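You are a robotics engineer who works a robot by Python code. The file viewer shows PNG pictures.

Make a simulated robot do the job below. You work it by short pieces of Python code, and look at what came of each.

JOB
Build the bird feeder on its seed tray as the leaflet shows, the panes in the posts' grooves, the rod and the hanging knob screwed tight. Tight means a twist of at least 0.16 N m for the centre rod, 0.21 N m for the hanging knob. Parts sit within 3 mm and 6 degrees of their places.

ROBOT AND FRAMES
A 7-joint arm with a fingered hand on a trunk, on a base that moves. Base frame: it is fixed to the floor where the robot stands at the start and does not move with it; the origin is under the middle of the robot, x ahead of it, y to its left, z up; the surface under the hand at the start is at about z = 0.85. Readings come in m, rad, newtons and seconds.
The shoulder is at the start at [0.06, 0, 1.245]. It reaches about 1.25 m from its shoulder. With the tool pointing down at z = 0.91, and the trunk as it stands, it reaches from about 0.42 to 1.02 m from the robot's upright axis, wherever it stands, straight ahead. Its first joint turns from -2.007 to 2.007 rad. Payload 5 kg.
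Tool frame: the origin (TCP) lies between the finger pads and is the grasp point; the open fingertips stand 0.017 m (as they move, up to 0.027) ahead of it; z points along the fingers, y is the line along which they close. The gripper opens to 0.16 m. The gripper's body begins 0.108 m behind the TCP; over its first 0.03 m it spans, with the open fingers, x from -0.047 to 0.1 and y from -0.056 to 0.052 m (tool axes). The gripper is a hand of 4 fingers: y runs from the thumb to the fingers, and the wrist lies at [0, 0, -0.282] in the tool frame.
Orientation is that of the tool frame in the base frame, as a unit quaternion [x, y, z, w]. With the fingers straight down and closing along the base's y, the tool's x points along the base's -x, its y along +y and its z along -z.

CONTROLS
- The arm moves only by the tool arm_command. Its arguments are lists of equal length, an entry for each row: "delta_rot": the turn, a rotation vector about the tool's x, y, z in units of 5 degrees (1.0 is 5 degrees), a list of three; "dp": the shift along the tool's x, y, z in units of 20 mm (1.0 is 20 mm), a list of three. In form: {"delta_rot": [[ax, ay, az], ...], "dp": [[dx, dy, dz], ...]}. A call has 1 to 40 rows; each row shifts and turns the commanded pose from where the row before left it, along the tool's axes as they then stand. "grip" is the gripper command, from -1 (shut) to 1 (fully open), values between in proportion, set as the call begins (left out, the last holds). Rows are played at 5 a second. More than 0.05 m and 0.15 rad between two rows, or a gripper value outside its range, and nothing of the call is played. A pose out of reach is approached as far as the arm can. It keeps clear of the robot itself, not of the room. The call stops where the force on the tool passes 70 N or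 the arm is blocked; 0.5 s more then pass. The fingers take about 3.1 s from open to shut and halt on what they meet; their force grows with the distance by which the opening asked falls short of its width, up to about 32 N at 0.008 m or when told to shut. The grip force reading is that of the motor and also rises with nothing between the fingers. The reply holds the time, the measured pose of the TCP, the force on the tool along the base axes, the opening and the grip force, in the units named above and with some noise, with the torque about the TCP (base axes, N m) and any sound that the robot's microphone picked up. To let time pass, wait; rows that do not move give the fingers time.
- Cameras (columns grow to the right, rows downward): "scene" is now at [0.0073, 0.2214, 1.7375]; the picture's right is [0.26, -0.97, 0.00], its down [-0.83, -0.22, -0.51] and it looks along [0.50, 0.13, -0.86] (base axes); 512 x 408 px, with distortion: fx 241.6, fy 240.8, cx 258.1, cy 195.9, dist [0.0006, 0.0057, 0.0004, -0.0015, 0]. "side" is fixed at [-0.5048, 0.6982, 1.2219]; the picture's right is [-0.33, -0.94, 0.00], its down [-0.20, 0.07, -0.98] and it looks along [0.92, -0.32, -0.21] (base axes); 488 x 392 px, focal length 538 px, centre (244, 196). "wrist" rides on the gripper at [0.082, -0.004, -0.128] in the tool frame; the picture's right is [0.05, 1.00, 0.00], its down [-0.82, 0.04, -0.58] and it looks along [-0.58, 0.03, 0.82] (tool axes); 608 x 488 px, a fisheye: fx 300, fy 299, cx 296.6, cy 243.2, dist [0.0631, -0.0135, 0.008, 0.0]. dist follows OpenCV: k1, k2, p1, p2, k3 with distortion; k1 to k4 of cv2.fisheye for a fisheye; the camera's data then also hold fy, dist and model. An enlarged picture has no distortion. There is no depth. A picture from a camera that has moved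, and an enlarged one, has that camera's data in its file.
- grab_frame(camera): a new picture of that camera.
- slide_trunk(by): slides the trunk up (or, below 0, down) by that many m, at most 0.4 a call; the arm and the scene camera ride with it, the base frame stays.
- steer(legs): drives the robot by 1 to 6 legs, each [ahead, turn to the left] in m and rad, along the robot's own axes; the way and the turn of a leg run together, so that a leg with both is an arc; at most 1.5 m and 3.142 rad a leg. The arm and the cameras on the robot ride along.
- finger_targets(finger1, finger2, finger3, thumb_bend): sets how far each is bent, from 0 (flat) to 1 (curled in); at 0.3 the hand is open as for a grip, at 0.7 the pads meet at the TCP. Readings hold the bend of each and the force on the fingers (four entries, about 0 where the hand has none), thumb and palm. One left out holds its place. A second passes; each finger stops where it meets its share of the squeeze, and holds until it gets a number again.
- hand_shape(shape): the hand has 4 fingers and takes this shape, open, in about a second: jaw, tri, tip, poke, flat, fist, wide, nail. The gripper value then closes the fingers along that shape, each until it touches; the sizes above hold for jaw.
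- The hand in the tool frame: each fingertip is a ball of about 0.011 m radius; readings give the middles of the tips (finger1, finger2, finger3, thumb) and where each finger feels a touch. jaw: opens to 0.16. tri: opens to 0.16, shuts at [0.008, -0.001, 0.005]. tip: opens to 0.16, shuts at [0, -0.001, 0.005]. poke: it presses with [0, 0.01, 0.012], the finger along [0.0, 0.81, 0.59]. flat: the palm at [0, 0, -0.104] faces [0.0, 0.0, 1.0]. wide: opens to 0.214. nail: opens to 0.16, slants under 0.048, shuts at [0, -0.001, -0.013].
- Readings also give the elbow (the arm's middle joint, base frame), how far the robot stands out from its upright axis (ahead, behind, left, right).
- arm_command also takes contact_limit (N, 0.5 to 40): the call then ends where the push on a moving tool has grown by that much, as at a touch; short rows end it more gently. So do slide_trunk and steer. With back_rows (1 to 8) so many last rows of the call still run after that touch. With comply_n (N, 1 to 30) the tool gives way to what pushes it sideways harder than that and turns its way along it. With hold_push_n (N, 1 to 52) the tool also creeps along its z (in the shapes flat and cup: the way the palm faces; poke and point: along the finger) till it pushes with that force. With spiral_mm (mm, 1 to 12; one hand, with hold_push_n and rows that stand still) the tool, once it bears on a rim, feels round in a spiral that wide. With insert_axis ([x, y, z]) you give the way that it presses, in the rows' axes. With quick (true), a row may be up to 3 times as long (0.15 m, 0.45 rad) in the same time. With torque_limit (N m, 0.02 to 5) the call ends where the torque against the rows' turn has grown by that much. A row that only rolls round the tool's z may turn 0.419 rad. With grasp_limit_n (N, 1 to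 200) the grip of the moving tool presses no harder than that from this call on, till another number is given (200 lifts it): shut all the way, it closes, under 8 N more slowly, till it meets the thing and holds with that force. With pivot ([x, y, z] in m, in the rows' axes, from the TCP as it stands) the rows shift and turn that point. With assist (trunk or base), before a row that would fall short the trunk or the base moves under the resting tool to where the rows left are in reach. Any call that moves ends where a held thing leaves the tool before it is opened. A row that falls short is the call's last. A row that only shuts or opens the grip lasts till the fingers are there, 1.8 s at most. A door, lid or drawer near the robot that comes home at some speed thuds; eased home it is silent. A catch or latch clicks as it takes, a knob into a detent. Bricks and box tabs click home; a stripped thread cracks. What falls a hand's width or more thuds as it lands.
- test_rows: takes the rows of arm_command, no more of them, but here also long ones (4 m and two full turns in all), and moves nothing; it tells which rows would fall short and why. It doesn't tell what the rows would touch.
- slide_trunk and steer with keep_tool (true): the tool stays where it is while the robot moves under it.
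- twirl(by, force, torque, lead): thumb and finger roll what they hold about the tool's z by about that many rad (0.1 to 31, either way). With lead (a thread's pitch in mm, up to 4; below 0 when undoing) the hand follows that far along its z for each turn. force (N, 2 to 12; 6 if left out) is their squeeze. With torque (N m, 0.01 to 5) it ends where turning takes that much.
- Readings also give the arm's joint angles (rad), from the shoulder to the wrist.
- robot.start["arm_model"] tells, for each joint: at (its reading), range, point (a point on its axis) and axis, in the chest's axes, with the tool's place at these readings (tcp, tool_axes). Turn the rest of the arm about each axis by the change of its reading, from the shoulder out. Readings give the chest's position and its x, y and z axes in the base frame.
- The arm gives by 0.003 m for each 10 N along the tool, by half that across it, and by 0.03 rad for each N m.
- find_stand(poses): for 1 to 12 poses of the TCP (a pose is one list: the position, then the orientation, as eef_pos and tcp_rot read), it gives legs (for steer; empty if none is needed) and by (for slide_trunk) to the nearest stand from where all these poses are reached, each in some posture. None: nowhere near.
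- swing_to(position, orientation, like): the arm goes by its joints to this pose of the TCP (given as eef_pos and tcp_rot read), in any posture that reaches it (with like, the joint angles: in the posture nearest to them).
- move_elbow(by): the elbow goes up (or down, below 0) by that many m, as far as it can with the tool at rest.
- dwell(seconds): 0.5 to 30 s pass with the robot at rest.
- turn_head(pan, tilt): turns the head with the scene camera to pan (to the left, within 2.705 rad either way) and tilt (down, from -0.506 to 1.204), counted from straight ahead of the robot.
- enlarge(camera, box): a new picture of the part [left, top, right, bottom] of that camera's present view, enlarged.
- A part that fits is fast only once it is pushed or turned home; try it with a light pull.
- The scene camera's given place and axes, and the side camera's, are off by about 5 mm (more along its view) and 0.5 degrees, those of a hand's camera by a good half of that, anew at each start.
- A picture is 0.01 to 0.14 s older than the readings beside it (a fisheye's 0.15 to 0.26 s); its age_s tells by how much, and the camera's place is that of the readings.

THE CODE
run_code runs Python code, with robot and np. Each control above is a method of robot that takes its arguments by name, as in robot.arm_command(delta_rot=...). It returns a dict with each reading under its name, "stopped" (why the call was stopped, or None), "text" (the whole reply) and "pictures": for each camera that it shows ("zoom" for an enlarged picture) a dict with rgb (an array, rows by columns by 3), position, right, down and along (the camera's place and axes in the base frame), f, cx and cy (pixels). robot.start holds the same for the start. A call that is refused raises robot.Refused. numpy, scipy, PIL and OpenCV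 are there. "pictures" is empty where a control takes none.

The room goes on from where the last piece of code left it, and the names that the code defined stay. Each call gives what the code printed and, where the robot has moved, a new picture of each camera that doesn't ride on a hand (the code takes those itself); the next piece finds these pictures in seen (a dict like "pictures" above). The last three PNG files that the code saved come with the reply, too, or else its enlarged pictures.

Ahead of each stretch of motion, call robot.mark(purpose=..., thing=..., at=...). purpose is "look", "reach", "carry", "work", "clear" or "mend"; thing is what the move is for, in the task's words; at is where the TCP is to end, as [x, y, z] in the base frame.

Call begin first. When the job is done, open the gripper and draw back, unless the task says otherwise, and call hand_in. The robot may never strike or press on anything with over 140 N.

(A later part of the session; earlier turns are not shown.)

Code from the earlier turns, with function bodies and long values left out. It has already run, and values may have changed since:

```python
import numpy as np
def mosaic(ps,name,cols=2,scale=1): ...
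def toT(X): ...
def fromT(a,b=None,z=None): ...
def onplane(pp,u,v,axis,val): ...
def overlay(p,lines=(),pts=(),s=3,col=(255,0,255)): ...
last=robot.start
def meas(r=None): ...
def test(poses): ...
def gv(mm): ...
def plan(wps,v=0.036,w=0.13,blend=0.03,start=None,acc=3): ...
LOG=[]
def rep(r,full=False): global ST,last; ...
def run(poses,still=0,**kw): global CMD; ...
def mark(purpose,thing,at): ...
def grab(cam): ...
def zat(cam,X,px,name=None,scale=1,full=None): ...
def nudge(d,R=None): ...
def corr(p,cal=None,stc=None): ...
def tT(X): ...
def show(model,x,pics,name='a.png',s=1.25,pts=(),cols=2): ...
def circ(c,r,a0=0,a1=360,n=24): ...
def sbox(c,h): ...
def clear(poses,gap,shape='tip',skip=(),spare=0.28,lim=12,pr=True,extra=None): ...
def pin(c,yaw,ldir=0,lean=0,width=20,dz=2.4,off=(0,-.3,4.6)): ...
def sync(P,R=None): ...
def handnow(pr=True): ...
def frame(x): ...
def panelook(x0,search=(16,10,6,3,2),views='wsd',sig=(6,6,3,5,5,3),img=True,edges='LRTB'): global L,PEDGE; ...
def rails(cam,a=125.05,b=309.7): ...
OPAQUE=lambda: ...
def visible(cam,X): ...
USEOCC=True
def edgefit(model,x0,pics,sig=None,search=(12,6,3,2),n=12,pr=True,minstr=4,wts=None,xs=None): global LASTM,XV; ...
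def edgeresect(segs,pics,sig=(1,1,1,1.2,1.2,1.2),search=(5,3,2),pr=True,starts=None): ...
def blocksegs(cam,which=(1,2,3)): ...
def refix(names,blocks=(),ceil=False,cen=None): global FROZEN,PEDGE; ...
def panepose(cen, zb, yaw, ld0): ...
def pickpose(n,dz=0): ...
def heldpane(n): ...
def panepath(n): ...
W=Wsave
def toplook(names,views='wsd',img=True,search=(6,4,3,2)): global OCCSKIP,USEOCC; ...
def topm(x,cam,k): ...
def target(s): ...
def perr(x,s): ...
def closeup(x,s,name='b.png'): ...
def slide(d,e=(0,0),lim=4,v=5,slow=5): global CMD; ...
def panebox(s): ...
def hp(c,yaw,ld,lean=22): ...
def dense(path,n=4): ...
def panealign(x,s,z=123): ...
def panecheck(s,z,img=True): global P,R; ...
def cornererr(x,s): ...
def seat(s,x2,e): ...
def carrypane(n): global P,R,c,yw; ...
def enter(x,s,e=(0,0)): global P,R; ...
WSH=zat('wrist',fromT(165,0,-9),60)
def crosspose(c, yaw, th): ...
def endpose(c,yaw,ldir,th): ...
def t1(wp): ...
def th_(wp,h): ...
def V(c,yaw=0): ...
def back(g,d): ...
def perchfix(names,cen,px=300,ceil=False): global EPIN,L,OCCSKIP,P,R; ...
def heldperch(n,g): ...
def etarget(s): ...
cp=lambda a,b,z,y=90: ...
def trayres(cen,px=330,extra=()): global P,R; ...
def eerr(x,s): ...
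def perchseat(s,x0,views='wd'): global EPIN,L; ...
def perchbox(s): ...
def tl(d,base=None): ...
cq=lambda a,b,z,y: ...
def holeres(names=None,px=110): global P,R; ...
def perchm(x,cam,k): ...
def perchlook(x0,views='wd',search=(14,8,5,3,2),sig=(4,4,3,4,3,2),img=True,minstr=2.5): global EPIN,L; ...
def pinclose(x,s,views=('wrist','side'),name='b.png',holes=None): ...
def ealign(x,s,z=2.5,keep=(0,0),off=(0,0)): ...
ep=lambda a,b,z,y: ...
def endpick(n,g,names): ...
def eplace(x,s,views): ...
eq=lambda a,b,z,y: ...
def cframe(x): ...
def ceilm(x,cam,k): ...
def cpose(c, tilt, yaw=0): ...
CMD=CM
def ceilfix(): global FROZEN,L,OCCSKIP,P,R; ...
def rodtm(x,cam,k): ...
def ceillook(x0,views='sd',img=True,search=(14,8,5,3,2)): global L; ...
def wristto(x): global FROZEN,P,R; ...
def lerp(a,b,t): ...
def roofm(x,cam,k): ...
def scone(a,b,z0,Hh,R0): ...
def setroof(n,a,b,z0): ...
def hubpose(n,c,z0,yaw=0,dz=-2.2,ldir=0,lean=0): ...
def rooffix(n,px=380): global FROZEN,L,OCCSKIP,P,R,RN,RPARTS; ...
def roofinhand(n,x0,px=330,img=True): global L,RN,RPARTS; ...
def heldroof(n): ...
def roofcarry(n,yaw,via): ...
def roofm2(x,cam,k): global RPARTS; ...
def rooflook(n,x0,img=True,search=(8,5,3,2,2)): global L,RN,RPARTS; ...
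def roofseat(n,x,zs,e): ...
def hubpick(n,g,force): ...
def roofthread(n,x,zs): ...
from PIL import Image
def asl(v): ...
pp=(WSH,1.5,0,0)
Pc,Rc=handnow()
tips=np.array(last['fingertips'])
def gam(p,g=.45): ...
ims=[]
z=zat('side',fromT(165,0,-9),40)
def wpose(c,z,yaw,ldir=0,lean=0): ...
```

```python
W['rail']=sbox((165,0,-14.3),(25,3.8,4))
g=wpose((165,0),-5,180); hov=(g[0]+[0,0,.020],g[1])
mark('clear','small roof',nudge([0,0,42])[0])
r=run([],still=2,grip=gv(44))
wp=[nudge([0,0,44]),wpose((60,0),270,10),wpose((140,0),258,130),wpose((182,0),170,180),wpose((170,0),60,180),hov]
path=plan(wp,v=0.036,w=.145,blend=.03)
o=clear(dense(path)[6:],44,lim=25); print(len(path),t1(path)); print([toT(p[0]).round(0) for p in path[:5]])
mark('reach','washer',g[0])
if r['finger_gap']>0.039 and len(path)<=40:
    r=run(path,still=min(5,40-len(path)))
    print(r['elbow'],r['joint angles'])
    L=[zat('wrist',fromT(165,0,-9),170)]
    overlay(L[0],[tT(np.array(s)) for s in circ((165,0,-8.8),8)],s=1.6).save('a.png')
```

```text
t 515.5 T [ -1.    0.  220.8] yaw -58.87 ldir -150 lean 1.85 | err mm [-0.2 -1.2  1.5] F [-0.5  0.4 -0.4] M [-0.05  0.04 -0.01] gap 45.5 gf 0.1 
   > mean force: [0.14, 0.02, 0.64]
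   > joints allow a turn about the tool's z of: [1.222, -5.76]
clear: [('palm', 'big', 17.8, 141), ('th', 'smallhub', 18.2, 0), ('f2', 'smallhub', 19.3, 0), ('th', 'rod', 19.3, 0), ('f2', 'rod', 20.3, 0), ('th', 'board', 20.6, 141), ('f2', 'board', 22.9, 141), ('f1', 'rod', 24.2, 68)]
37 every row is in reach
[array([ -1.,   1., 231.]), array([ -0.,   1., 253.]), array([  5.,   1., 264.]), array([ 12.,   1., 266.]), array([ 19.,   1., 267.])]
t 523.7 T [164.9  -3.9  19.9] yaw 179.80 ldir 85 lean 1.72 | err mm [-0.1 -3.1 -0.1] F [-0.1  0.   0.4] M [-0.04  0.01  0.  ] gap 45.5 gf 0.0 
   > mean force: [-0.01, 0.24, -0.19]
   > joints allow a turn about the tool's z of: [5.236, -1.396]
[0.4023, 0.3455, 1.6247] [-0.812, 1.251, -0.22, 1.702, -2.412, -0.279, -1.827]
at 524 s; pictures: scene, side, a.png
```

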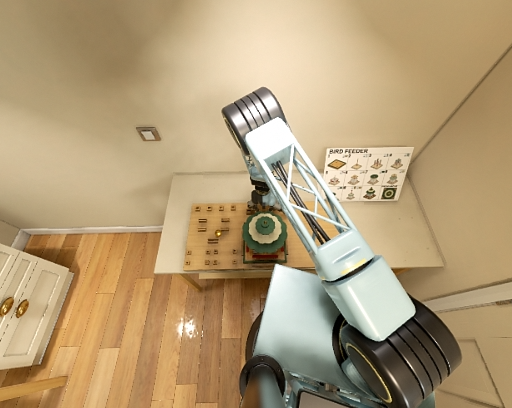

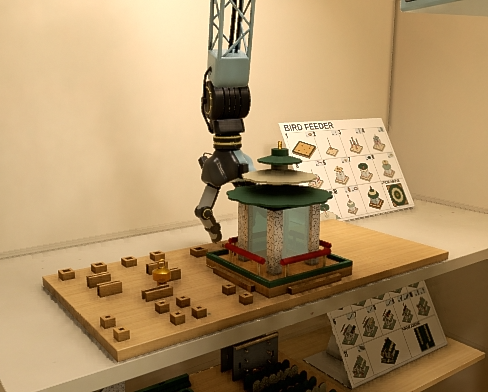

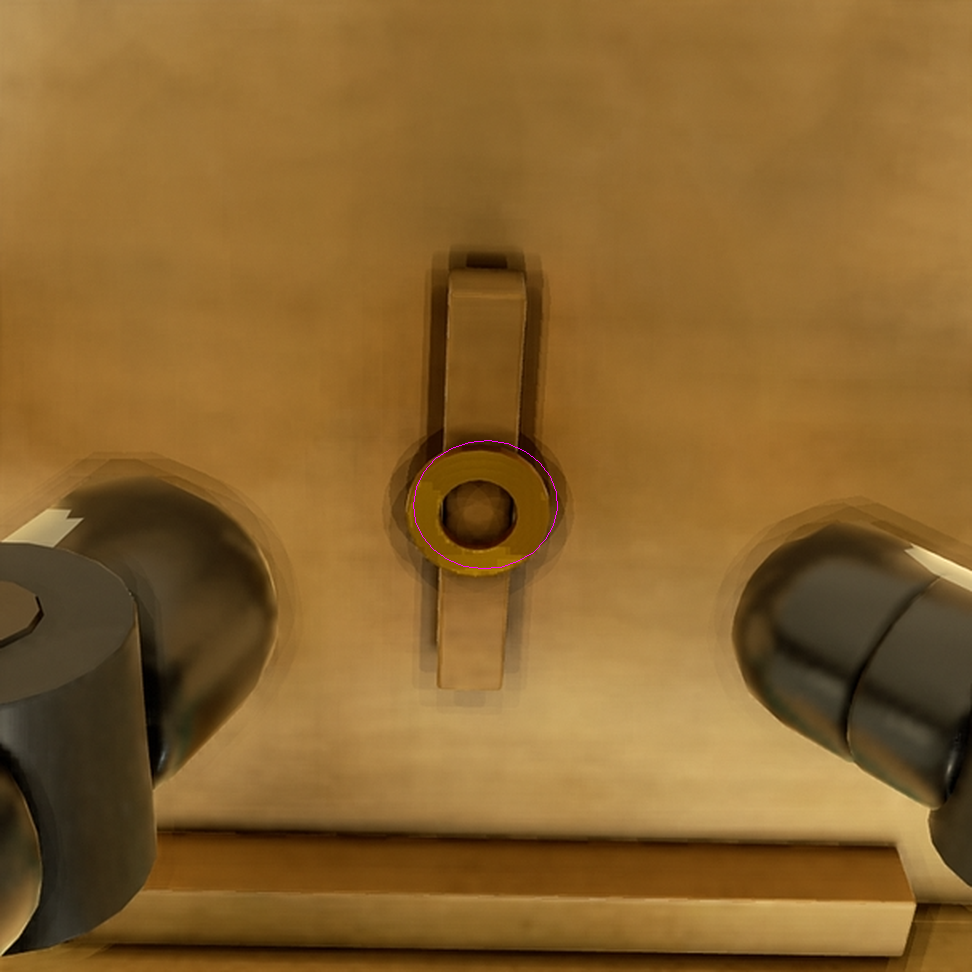

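```python
r=rep(robot.dwell(seconds=0.5))
def washm(x,cam,k=0,inner=True):
    c,M=frame(x); S=circ((0,0,0),8,n=24)+(circ((0,0,0),4.2,n=16) if inner else [])
    return [(c+M@a,c+M@b) for a,b in S]
def railsegs(cam):
    z=-10.4; h=3.8
    S=[((140,h,z),(155,h,z)),((140,-h,z),(155,-h,z)),((174,h,z),(190,h,z)),((174,-h,z),(190,-h,z)),((140,h,z),(140,-h,z)),((190,h,z),(190,-h,z))]
    return [(np.array(a,float),np.array(b,float)) for a,b in S]+washm([165,0,-8.8,0,0,0],cam)
USEOCC_=USEOCC; USEOCC=False
L=[zat('wrist',fromT(165,0,-9),130)]
edgeresect(railsegs,L,sig=(2,2,2,1.2,1.2,1.2),search=(12,8,4,3,2),starts=[(0,0,0),(1,0,0),(1,-1,0),(-1,-1,0)]); P,R=handnow()
im1=overlay(L[0],[tT(np.array(s)) for s in railsegs(None)],s=1.4)
f=grab('wrist'); mosaic([im1,Image.fromarray(f['rgb']).resize((851,683))],'a.png')
print('washer in tool',(R.T@(fromT(165,0,-8.8)-P)*1000).round(2), np.array(last['fingertips'])*1000)
```

```text
t 524.2 T [164.8  -3.9  20.1] yaw 179.80 ldir 85 lean 1.72 | err mm [-0.2 -3.   0.1] F [-0.7 -0.6  0.6] M [-0.03  0.02  0.03] gap 45.5 gf 0.0 
   > mean force: [-0.37, -0.12, -0.12]
fit [ 1.33 -0.66  0.37 -0.34  0.61 -0.06] sd [0.13 0.04 0.24 1.19 1.18 1.17] n [447] med px 0.56 inl 246
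  true hand [166.28  -2.    21.01] yaw 179.97 ldir 83 lean 1.74 | cam-read [164.94  -1.34  20.65] | cmd [165.    -0.86  20.03] yaw 180.00 ldir 90 lean 1.59
washer in tool [-1.16 -2.9  29.75] [[ 30.  123.  -13.5]
 [  0.1  32.9   6.2]
 [-30.3 123.6 -12.5]
 [  0.8 -34.7   4.1]]
at 524 s; pictures: scene, side, a.png
```

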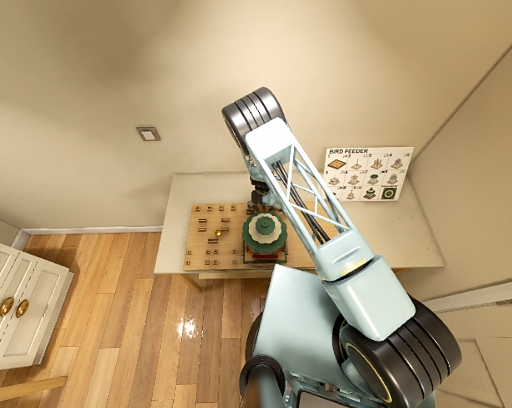

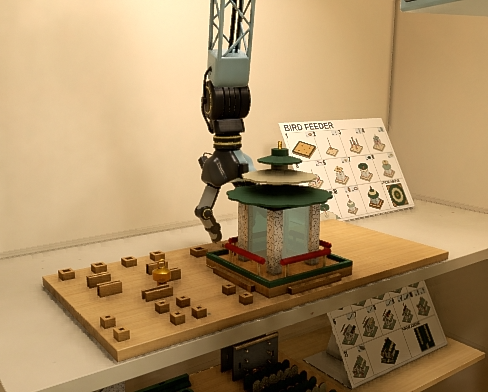

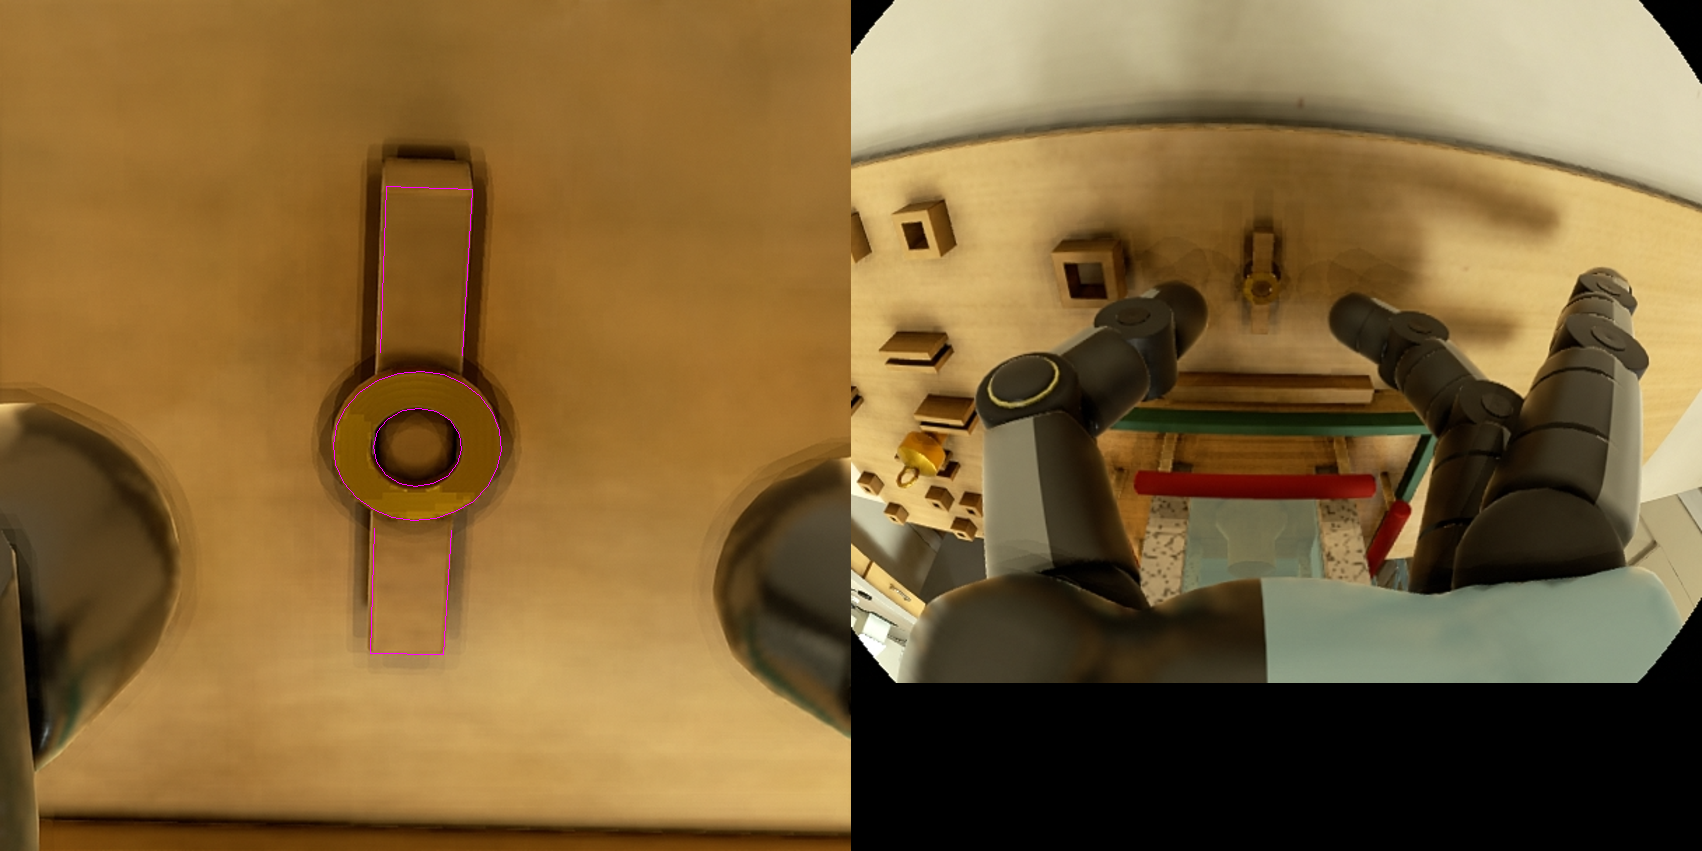

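```python
sync(P)
g=wpose((165,0),-2.6,180); b0=tuple(CMD); ps=[]
for t,u in ((.15,.5),(.4,.9),(.65,1),(.85,1),(.94,1),(1,1)):
    q=lerp(b0,g,t); q[0][:2]=lerp(b0,g,u)[0][:2]; ps.append(q)
print(toT(g[0]))
r=run(ps,contact_limit=2.5,grip=gv(28))
r=run([],still=3)
def washfix(px=110):
    global L,P,R
    L=[zat('wrist',fromT(165,0,-9),px)]
    edgeresect(railsegs,L,sig=(2,2,2,1.2,1.2,1.2),search=(12,8,4,3,2),starts=[(0,0,0),(1,0,0),(1,-1,0),(-1,-1,0)]); P,R=handnow()
    tips=np.array(last['fingertips'])
    overlay(L[0],[tT(np.array(s)) for s in railsegs(None)],s=1.6).save('a.png')
    w=R.T@(fromT(165,0,-8.8)-P)*1000; print('washer in tool',w.round(2), (tips*1000)[[1,3]],last['finger forces']); return w
w=washfix(130)
```

```text
[165.      -0.8608   2.4258]
t 525.9 T [165.2  -1.4   1.4] yaw 179.80 ldir 85 lean 1.72 | err mm [ 0.2 -0.6 -1. ] F [-0.2 -1.2  1.2] M [-0.    0.05  0.01] gap 26.5 gf 0.0 
   > joints allow a turn about the tool's z of: [5.236, -1.571]
t 526.7 T [165.3  -1.2   1.2] yaw 179.80 ldir 85 lean 1.72 | err mm [ 0.3 -0.4 -1.2] F [-0.7  0.5 -0.4] M [ 0.03 -0.02  0.  ] gap 26.5 gf 0.0 
   > mean force: [0.36, -0.2, 0.17]
   > joints allow a turn about the tool's z of: [5.236, -1.571]
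fit [ 0.85 -0.75 -1.98 -0.32  0.34  0.79] sd [0.11 0.02 0.18 1.19 1.19 1.14] n [490] med px 0.65 inl 221
  true hand [164.27  -0.29   0.64] yaw -179.98 ldir 81 lean 1.68 | cam-read [163.43   0.47   2.63] | cmd [165.    -0.86   2.43] yaw 180.00 ldir 90 lean 1.59
washer in tool [ 0.77 -0.56  9.43] [[ -0.1  23.6   7.4]
 [ -0.3 -27.    4.6]] [0.1, 0.1, 0.0, 0.0, 0.1, 0.0]
at 527 s; pictures: scene, side, a.png
```

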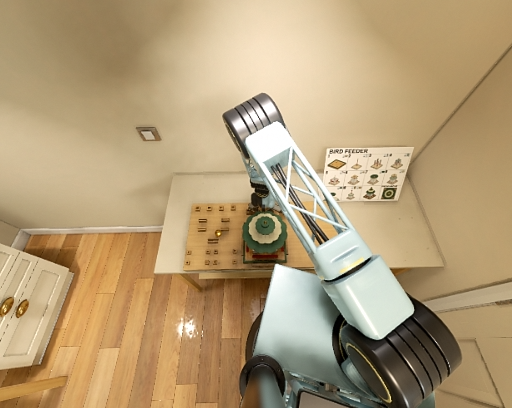

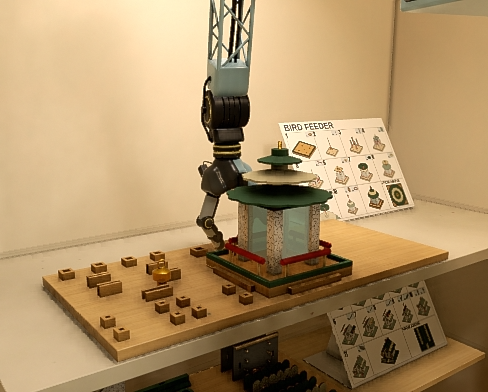

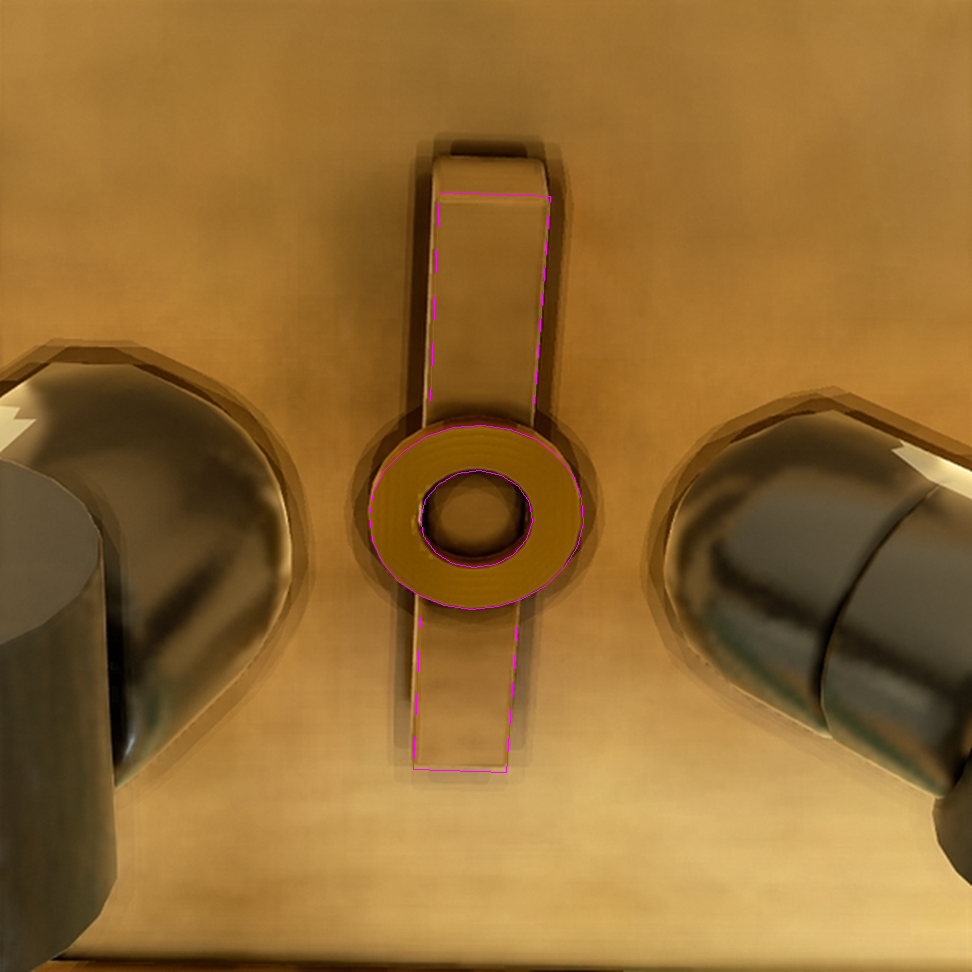

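```python
z0=toT(meas()[0])[2]; b0=tuple(CMD)
r=run([nudge([.6,0,-.6]),nudge([.8,0,-1.2]),nudge([.8,0,-1.8]),nudge([.8,0,-2.4]),nudge([.8,0,-3.0])],contact_limit=2.0)
r=run([],still=2)
w=washfix(130)
```

```text
t 527.9 T [164.3   0.1   1.5] yaw 179.80 ldir 86 lean 1.61 | err mm [0. 0. 0.] F [-0.5  0.4  0.3] M [0.02 0.01 0.06] gap 26.2 gf 0.1 STOP: stopped in row 3: the force on the tool changed by as much as was asked; the commanded pose now lies on the row's line, as far along as the tool got
   > touch: [-, -, -, [0.004, -0.0299, 0.0189]]
   > joints allow a turn about the tool's z of: [5.236, -1.571]
   > stopped in row 3: the force on the tool changed by as much as was asked; the commanded pose now lies on the row's line, as far along as the tool got
t 528.3 T [165.1  -0.9   1.7] yaw 179.80 ldir 86 lean 1.61 | err mm [ 0.8 -1.   0.2] F [0.5 0.3 0.5] M [ 0.01 -0.04  0.02] gap 26.2 gf 0.0 
   > mean force: [-0.31, 0.11, 0.59]
   > touch: [-, -, -, [0.0054, -0.0302, 0.0188]]
   > joints allow a turn about the tool's z of: [5.236, -1.571]
fit [ 0.74  0.17 -1.48 -0.51  0.61  0.53] sd [0.12 0.02 0.2  1.19 1.19 1.12] n [480] med px 0.61 inl 238
  true hand [164.92  -0.24   0.03] yaw -179.99 ldir 80 lean 1.62 | cam-read [164.18  -0.42   1.51] | cmd [164.32   0.1    1.51] yaw 179.80 ldir 86 lean 1.61
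washer in tool [ 0.12 -0.49  8.82] [[ -0.1  23.6   7.4]
 [ -0.3 -27.    4.6]] [0.1, 0.1, 0.0, 0.0, 0.8, 0.0]
at 528 s; pictures: scene, side, a.png
```

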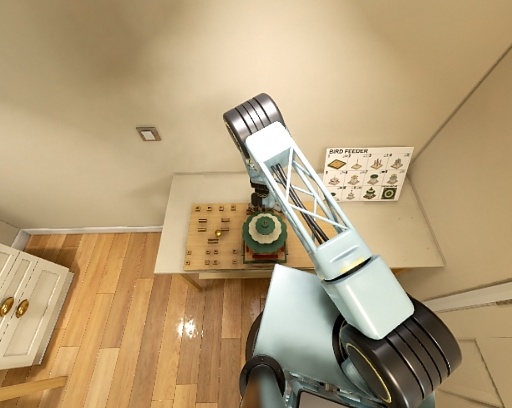

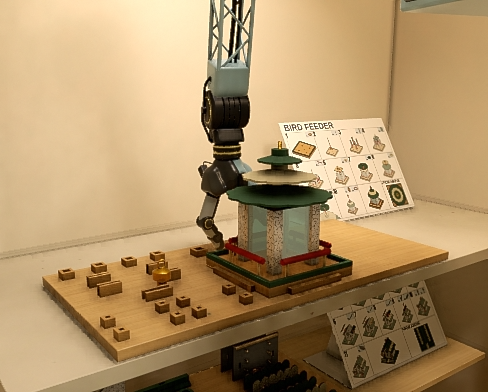

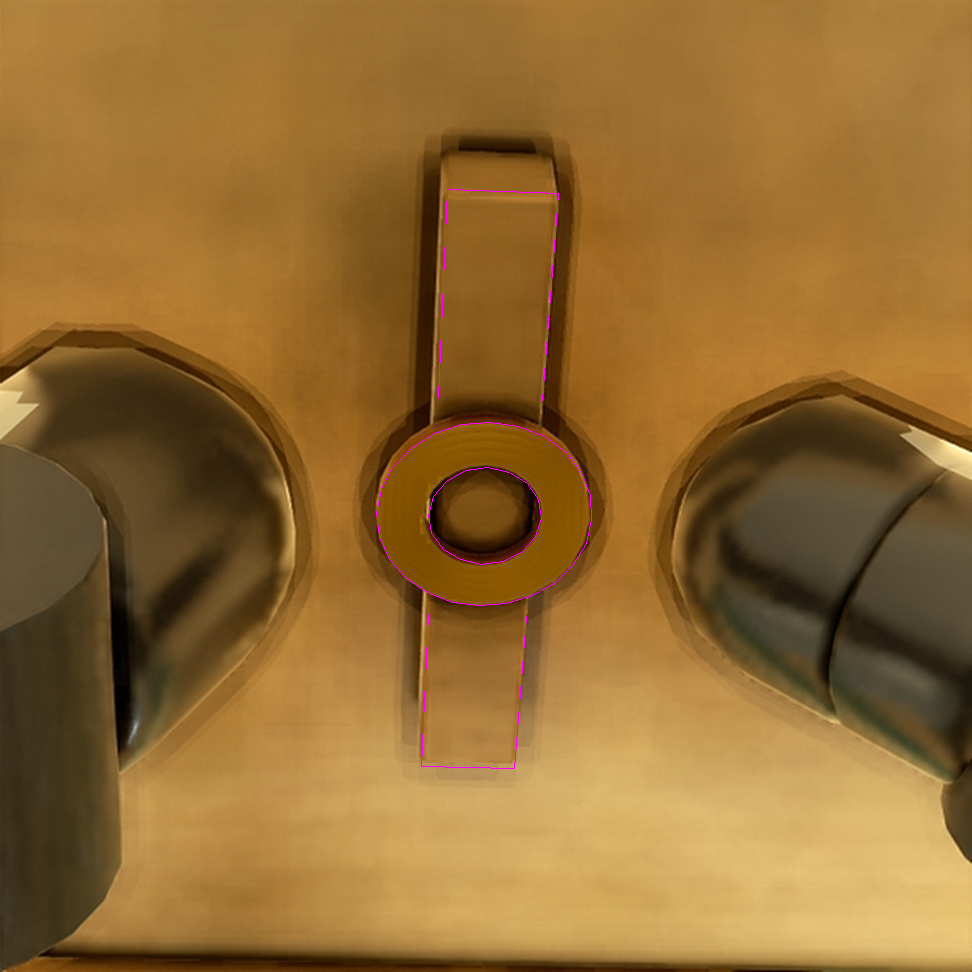

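```python
r=run([],still=8,grip=-1,grasp_limit_n=5)
print(np.array(r['fingertips'])[[1,3]]*1000,r['finger forces'])
L=[zat('wrist',fromT(165,0,-9),110)]
xw=edgefit(washm,[165,0,-8.8,0,0,0],L,sig=[2,2,1,5,5,.01],search=(14,8,4,3,2),n=3)
show(washm,xw,L,s=1.5,cols=1)
```

```text
t 531.0 T [164.7  -2.4   2. ] yaw 179.80 ldir 86 lean 1.61 | err mm [ 0.4 -2.5  0.5] F [ 1.5 -0.   2.7] M [-0.    0.03  0.  ] gap 9.7 gf 5.4 
   > mean force: [0.25, 0.45, 2.3]
   > touch: [-, [-0.0005, 0.0064, 0.0106], -, [-0.0013, -0.0095, 0.0113]]
   > joints allow a turn about the tool's z of: [5.236, -1.571]
[[ -0.7  12.1   6.5]
 [  0.  -18.1   2.5]] [0.0, 3.9, 0.0, 0.0, 4.0, 0.0]
fit [164.5    0.94  -9.4    3.54   2.92  -0.  ] sd [0.43 0.05 0.71 0.89 0.99 0.01] n [67] med px 0.42 inl 40
at 531 s; pictures: scene, side, a.png
```

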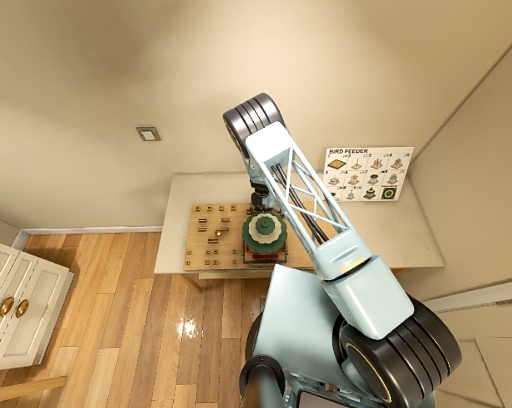

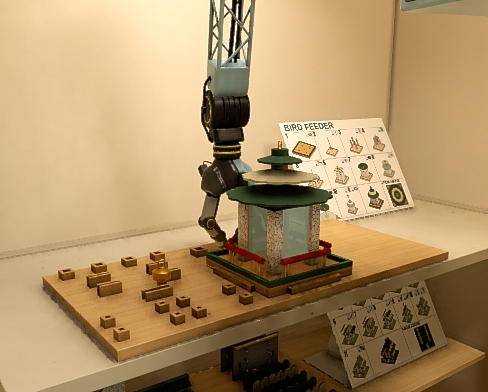

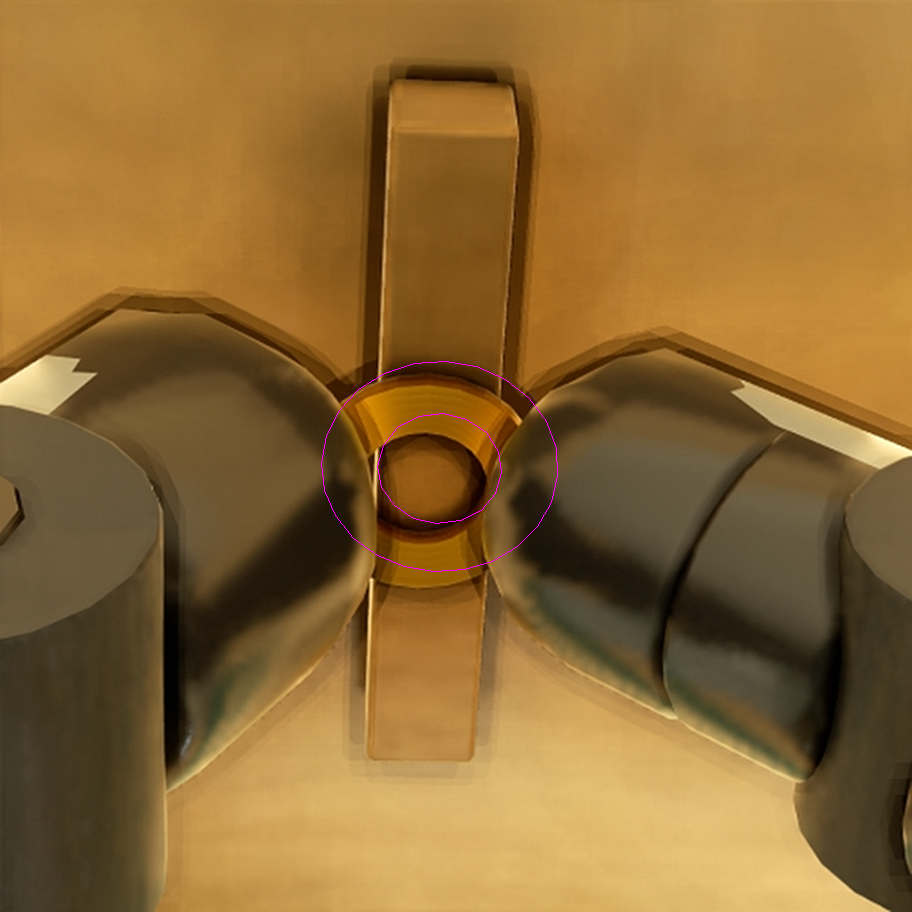

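```python
for i in range(2):
    r=rep(robot.dwell(seconds=1.0)); print(np.array(r['fingertips'])[[1,3]]*1000,r['finger forces'],r['bend'])
L=[zat('wrist',fromT(165,0,-9),110),zat('side',fromT(165,0,-3),30)]
mosaic([gam(L[0],.7),gam(L[1],.6)],'a.png',scale=1.4)
# earlier light pinches for comparison
for l in LOG:
    if l['shape']=='tip' and l['gripper_force']>2 and l['finger_gap']<0.012 and 'touch' in l: 
        pass
import collections
seenq=set()
for l in LOG:
    key=(l['shape'],round(l['finger_gap']*1000/2),round(l['gripper_force']/4))
    if l['gripper_force']>2 and key not in seenq:
        seenq.add(key); print(round(l['t']),l['shape'],'gap %.1f gf %.1f'%(l['finger_gap']*1000,l['gripper_force']),(np.array(l['fingertips'])[[1,3],1:]*1000).tolist(),[x for x in l['text'].split('\n') if x.startswith('touch')])
```

```text
t 532.0 T [164.7  -2.4   2.1] yaw 179.80 ldir 86 lean 1.61 | err mm [ 0.4 -2.5  0.6] F [-0.4 -0.6  4. ] M [-0.03  0.02  0.  ] gap 9.7 gf 4.7 
   > mean force: [1.13, 0.41, 3.07]
   > touch: [-, [-0.0009, 0.006, 0.0113], -, [-0.0008, -0.0101, 0.0107]]
[[ -0.7  12.1   6.5]
 [  0.  -18.1   2.5]] [0.1, 3.8, 0.0, 0.0, 3.9, 0.1] [0.22, 0.69, 0.23, 0.67]
t 533.0 T [164.7  -2.4   2.1] yaw 179.80 ldir 86 lean 1.61 | err mm [ 0.4 -2.5  0.6] F [1.3 0.6 3. ] M [-0.01  0.01  0.  ] gap 9.7 gf 5.3 
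   > mean force: [0.71, 0.57, 3.21]
   > touch: [-, [-0.0008, 0.006, 0.0115], -, [-0.0011, -0.0101, 0.0114]]
[[ -0.7  12.1   6.5]
 [  0.  -18.1   2.5]] [0.0, 3.7, 0.1, 0.1, 3.9, 0.0] [0.22, 0.69, 0.23, 0.67]
6 tip gap 6.9 gf 2.7 [[12.200000000000001, 5.7], [-15.9, 4.5]] ['touch: [-, [0.0017, 0.0025, 0.006], -, [0.0017, -0.0034, 0.0034]]']
10 tip gap 6.6 gf 20.4 [[11.700000000000001, 5.2], [-13.4, 3.6]] ['touch: [-, [0.0016, 0.0035, 0.0057], -, [0.0016, -0.0041, 0.0029]]']
26 tip gap 6.0 gf 32.3 [[10.3, 4.7], [-13.4, 3.6]] ['touch: [-, [0.0013, 0.0027, 0.0055], -, [0.0008, -0.0057, 0.0029]]']
95 tip gap 3.8 gf 32.2 [[11.2, 6.5], [-13.700000000000001, 3.3]] ['touch: [-, [0.0004, 0.0036, 0.0066], -, [-0.0008, -0.0037, 0.003]]']
120 tip gap 1.7 gf 32.8 [[11.299999999999999, 6.0], [-12.9, 3.4]] ['touch: [-, [-0.0012, 0.0038, 0.0063], -, [-0.0027, -0.0037, 0.0031]]']
124 tip gap 0.0 gf 32.2 [[6.2, 4.6], [-7.4, 2.2]] []
134 tip gap 25.2 gf 31.9 [[22.5, 5.8], [-24.0, 3.1]] ['touch: [-, [0.0006, 0.0146, 0.0048], -, [-0.0002, -0.0151, 0.0056]]']
146 tip gap 15.9 gf 24.8 [[17.0, 6.3], [-18.3, 2.5]] ['touch: [-, [0.0001, 0.0107, 0.0044], -, [-0.0009, -0.0093, 0.0037]]']
156 tip gap 16.8 gf 32.0 [[16.5, 5.3], [-18.3, 2.5]] ['touch: [-, [0.0001, 0.0097, 0.0051], -, [0.0003, -0.0097, 0.0047]]']
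200 tip gap 18.0 gf 25.1 [[18.4, 5.1000000000000005], [-19.099999999999998, 3.0]] ['touch: [-, [0.0007, 0.0109, 0.0053], -, [0.0004, -0.0089, 0.0041]]']
220 tip gap 0.0 gf 14.8 [[8.9, 5.6], [-12.0, 4.0]] ['touch: [-, [0.0001, 0.0004, 0.005], -, [-0.0001, -0.0026, 0.0046]]']
233 tip gap 0.0 gf 25.0 [[9.1, 6.6], [-11.299999999999999, 3.4]] ['touch: [-, [-0.0003, 0.0021, 0.0046], -, [0.0002, -0.001, 0.0047]]']
338 jaw gap 7.5 gf 16.3 [[12.3, 5.8999999999999995], [-17.2, 4.3]] ['touch: [[0.0302, 0.0027, 0.0063], [0.0006, 0.004, 0.0055], [-0.0294, 0.0042, 0.0048], [0.0001, -0.008, 0.0055]]']
346 jaw gap 6.9 gf 16.0 [[12.3, 5.8999999999999995], [-18.0, 3.6]] ['touch: [[0.0301, 0.0028, 0.0058], [0.0001, 0.0034, 0.0052], [-0.0308, 0.0042, 0.005], [0.0002, -0.0083, 0.0047]]']
376 tip gap 111.1 gf 13.9 [[64.8, 6.1000000000000005], [-70.3, 4.2]] ['touch: [-, [0.0002, 0.0559, 0.0056], -, [0.0004, -0.0602, 0.0053]]']
383 tip gap 117.6 gf 14.1 [[63.2, 6.2], [-70.3, 4.2]] ['touch: [-, [-0.0002, 0.0555, 0.0059], -, [-0.0002, -0.0601, 0.0045]]']
399 tip gap 107.8 gf 13.4 [[63.9, 5.8], [-70.1, 4.2]] ['touch: [-, [0.0, 0.0553, 0.0064], -, [0.0001, -0.0603, 0.003]]']
404 tip gap 116.8 gf 14.0 [[63.1, 6.3], [-70.1, 4.2]] ['touch: [-, [0.0, 0.0554, 0.0061], -, [0.0005, -0.0617, 0.0044]]']
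406 tip gap 116.8 gf 13.8 [[63.1, 6.3], [-70.1, 4.2]] ['touch: [-, [0.0005, 0.055, 0.0065], -, [0.0007, -0.061, 0.0035]]']
422 tip gap 116.0 gf 24.0 [[65.8, 7.3], [-73.7, 4.3]] ['touch: [-, [0.0008, 0.0592, 0.0063], -, [-0.0004, -0.065, 0.003]]']
426 tip gap 121.9 gf 23.7 [[65.8, 7.3], [-73.7, 4.3]] ['touch: [-, [-0.0003, 0.0595, 0.0063], -, [0.0001, -0.0646, 0.0044]]']
436 tip gap 120.8 gf 24.0 [[66.3, 6.3], [-73.7, 4.3]] ['touch: [-, [0.0, 0.0589, 0.0058], -, [-0.0006, -0.0643, 0.0047]]']
449 tip gap 26.2 gf 28.4 [[22.1, 5.7], [-27.0, 4.3]] ['touch: [-, [0.0, 0.0165, 0.0091], -, [-0.0002, -0.0211, 0.0079]]']
478 tip gap 26.2 gf 25.8 [[22.2, 6.3], [-26.3, 4.6]] ['touch: [-, [-0.0008, 0.0162, 0.0079], -, [0.0002, -0.0202, 0.0073]]']
531 tip gap 9.7 gf 5.4 [[12.1, 6.5], [-18.1, 2.5]] ['touch: [-, [-0.0005, 0.0064, 0.0106], -, [-0.0013, -0.0095, 0.0113]]']
at 533 s; pictures: scene, side, a.png
```

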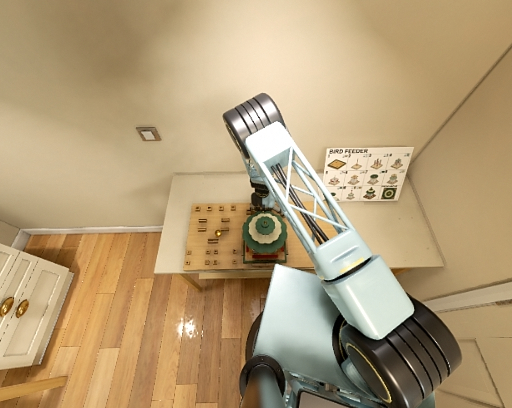

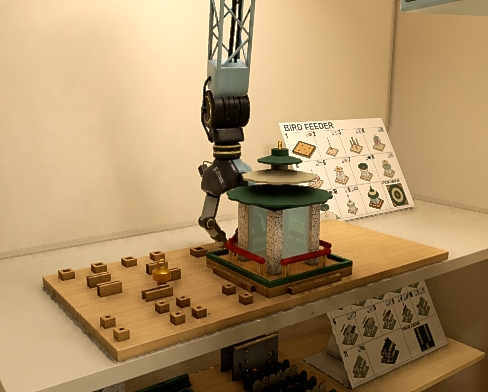

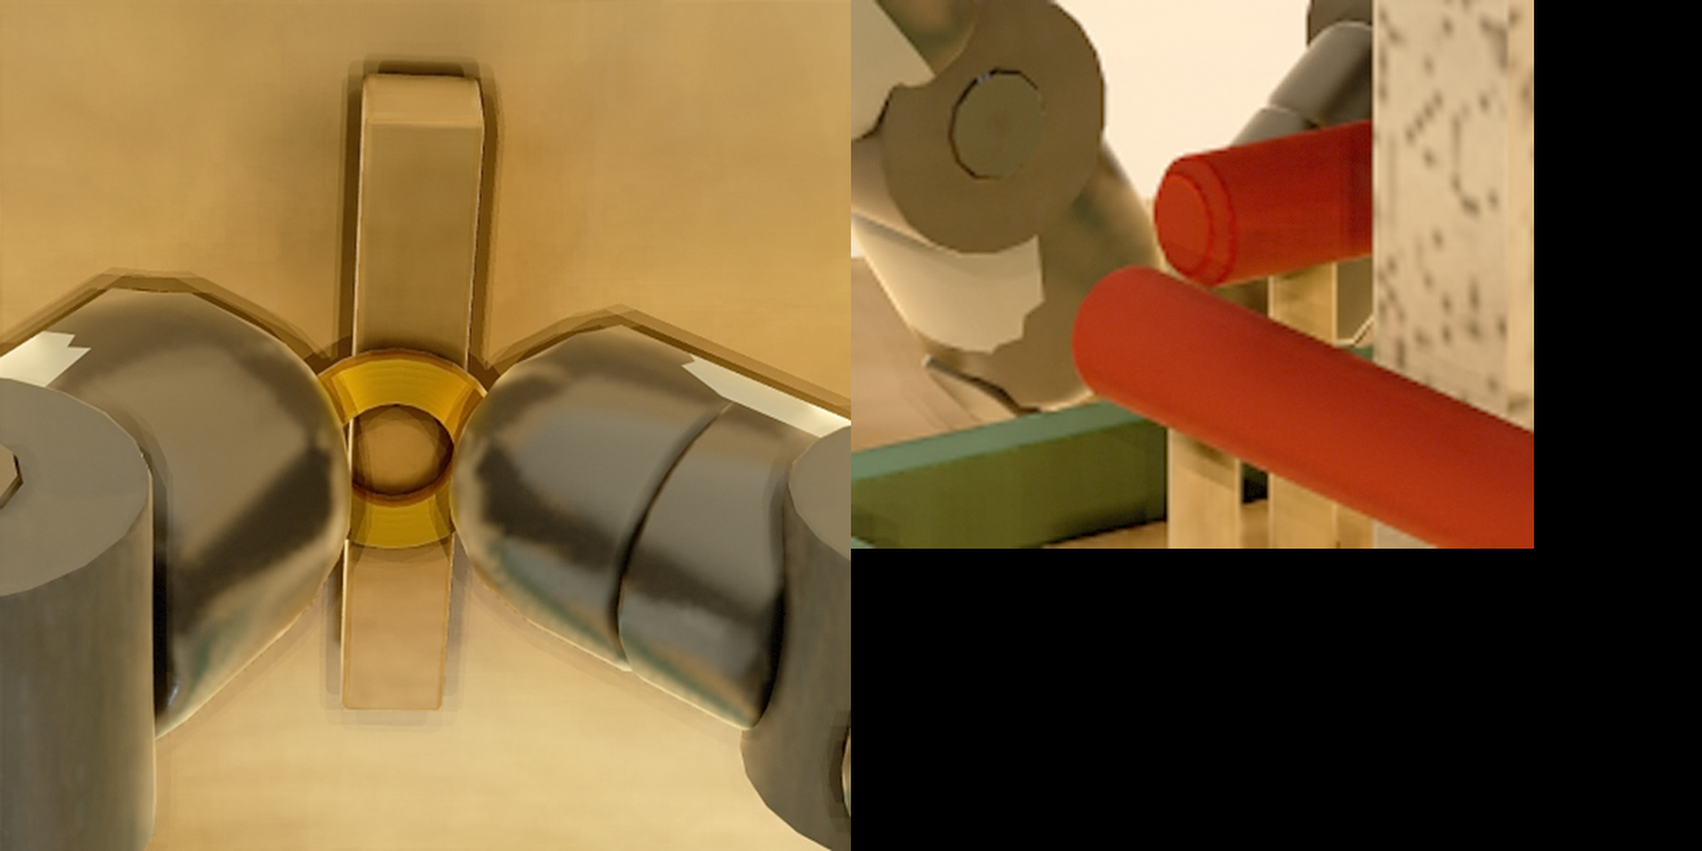

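```python
mark('mend','washer',fromT(165,0,-1.5))
r=run([],still=2,grip=gv(21))
print(np.array(r['fingertips'])[[1,3]]*1000,r['finger forces'])
L=[zat('wrist',fromT(165,0,-9),110)]
xw=edgefit(washm,[165,0,-8.8,0,0,0],L,sig=[2,2,1,.1,.1,.01],search=(18,12,8,4,3,2),n=3)
Pc,Rc=handnow(); print('washer in tool',(Rc.T@(tT(xw[:3])-Pc)*1000).round(2))
show(washm,xw,L,s=1.5,cols=1)
```

```text
t 534.7 T [164.6  -2.1   1.6] yaw 179.80 ldir 85 lean 1.72 | err mm [ 0.3 -2.2  0.1] F [ 0.5  0.7 -0.8] M [-0.02  0.01 -0.01] gap 22.7 gf 0.0 
   > mean force: [0.35, 0.12, 1.36]
   > joints allow a turn about the tool's z of: [5.236, -1.571]
[[  0.6  20.5   5.8]
 [  0.  -22.6   4. ]] [0.0, 0.0, 0.1, 0.0, 0.1, 0.0]
fit [163.89   1.77  -7.56   0.01   0.     0.  ] sd [0.16 0.03 0.26 0.1  0.1  0.01] n [103] med px 0.23 inl 65
  true hand [164.51   0.18   1.43] yaw 179.91 ldir 82 lean 1.74 | cam-read [164.51   0.18   1.43] | cmd [164.32   0.1    1.51] yaw 179.80 ldir 86 lean 1.61
washer in tool [-0.59 -1.86  8.94]
at 535 s; pictures: scene, side, a.png
```

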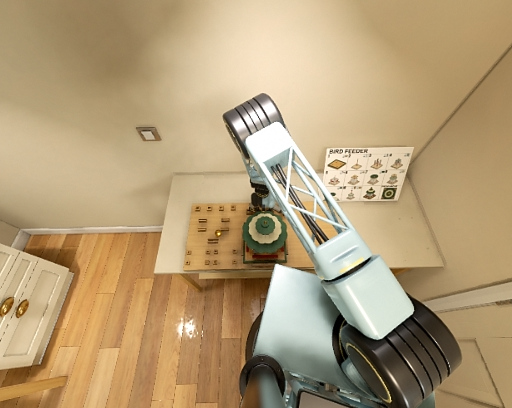

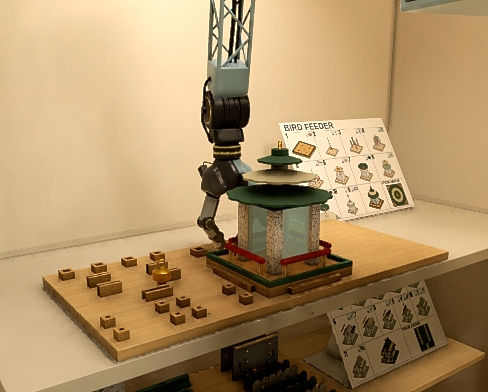

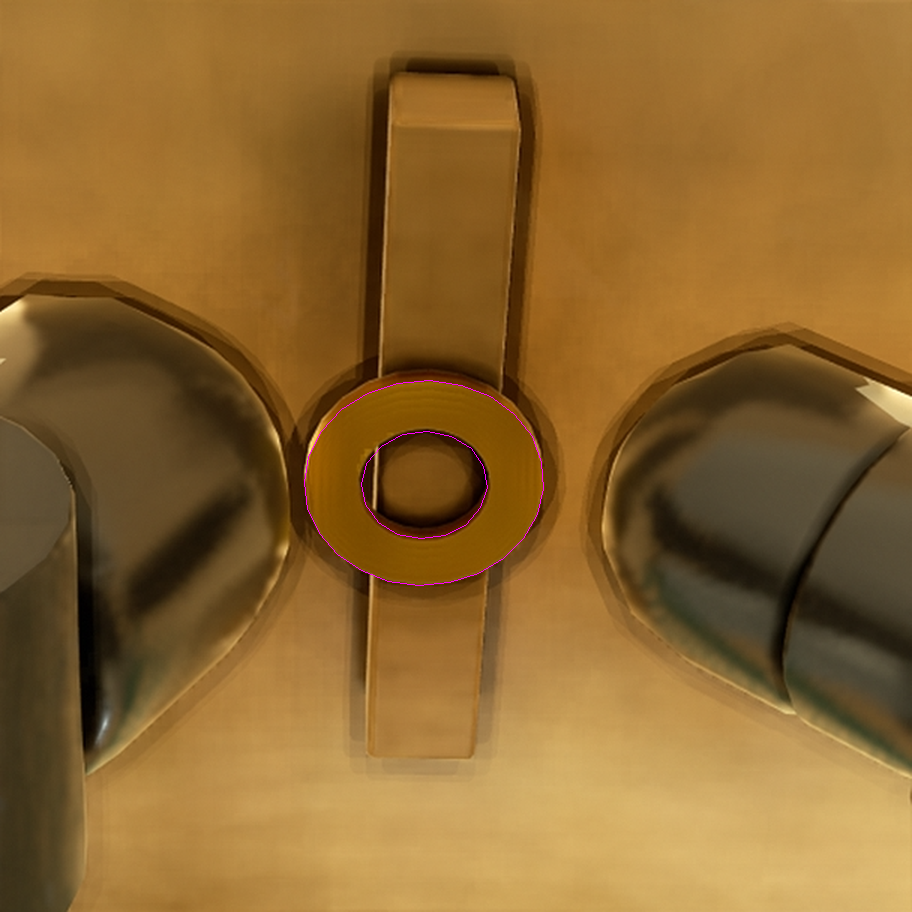

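```python
r=run([nudge([0,.9,-.3]),nudge([0,1.3,-.8])],still=5,hold_push_n=5)
print(np.array(r['fingertips'])[[1,3]]*1000,r['finger forces'])
L=[zat('wrist',fromT(165,0,-9),110)]
xw=edgefit(washm,[164,1,-8,0,0,0],L,sig=[2,2,1,.1,.1,.01],search=(18,12,8,4,3,2),n=3)
Pc,Rc=handnow(); print('washer in tool',(Rc.T@(tT(xw[:3])-Pc)*1000).round(2))
show(washm,xw,L,s=1.5,cols=1)
```

```text
t 536.4 T [165.6   1.2   1.9] yaw 179.91 ldir 82 lean 1.37 | err mm [0. 0. 0.] F [-1.7 -1.3  7.4] M [0.12 0.02 0.05] gap 20.6 gf 0.0 
   > mean force: [-1.0, -0.44, 6.52]
   > touch: [-, -, -, [0.0013, -0.0247, 0.0194]]
   > joints allow a turn about the tool's z of: [5.236, -1.571]
[[  0.6  20.5   5.8]
 [ -0.2 -22.3   3.5]] [0.0, 0.1, 0.1, 0.0, 6.7, 0.0]
fit [164.4    1.94  -8.     0.     0.     0.  ] sd [0.17 0.03 0.27 0.1  0.1  0.01] n [107] med px 0.27 inl 65
  true hand [165.38   1.75   1.  ] yaw 179.91 ldir 82 lean 1.35 | cam-read [165.38   1.75   1.  ] | cmd [165.58   1.18   1.91] yaw 179.91 ldir 82 lean 1.37
washer in tool [-0.95 -0.4   8.99]
at 536 s; pictures: scene, side, a.png
```

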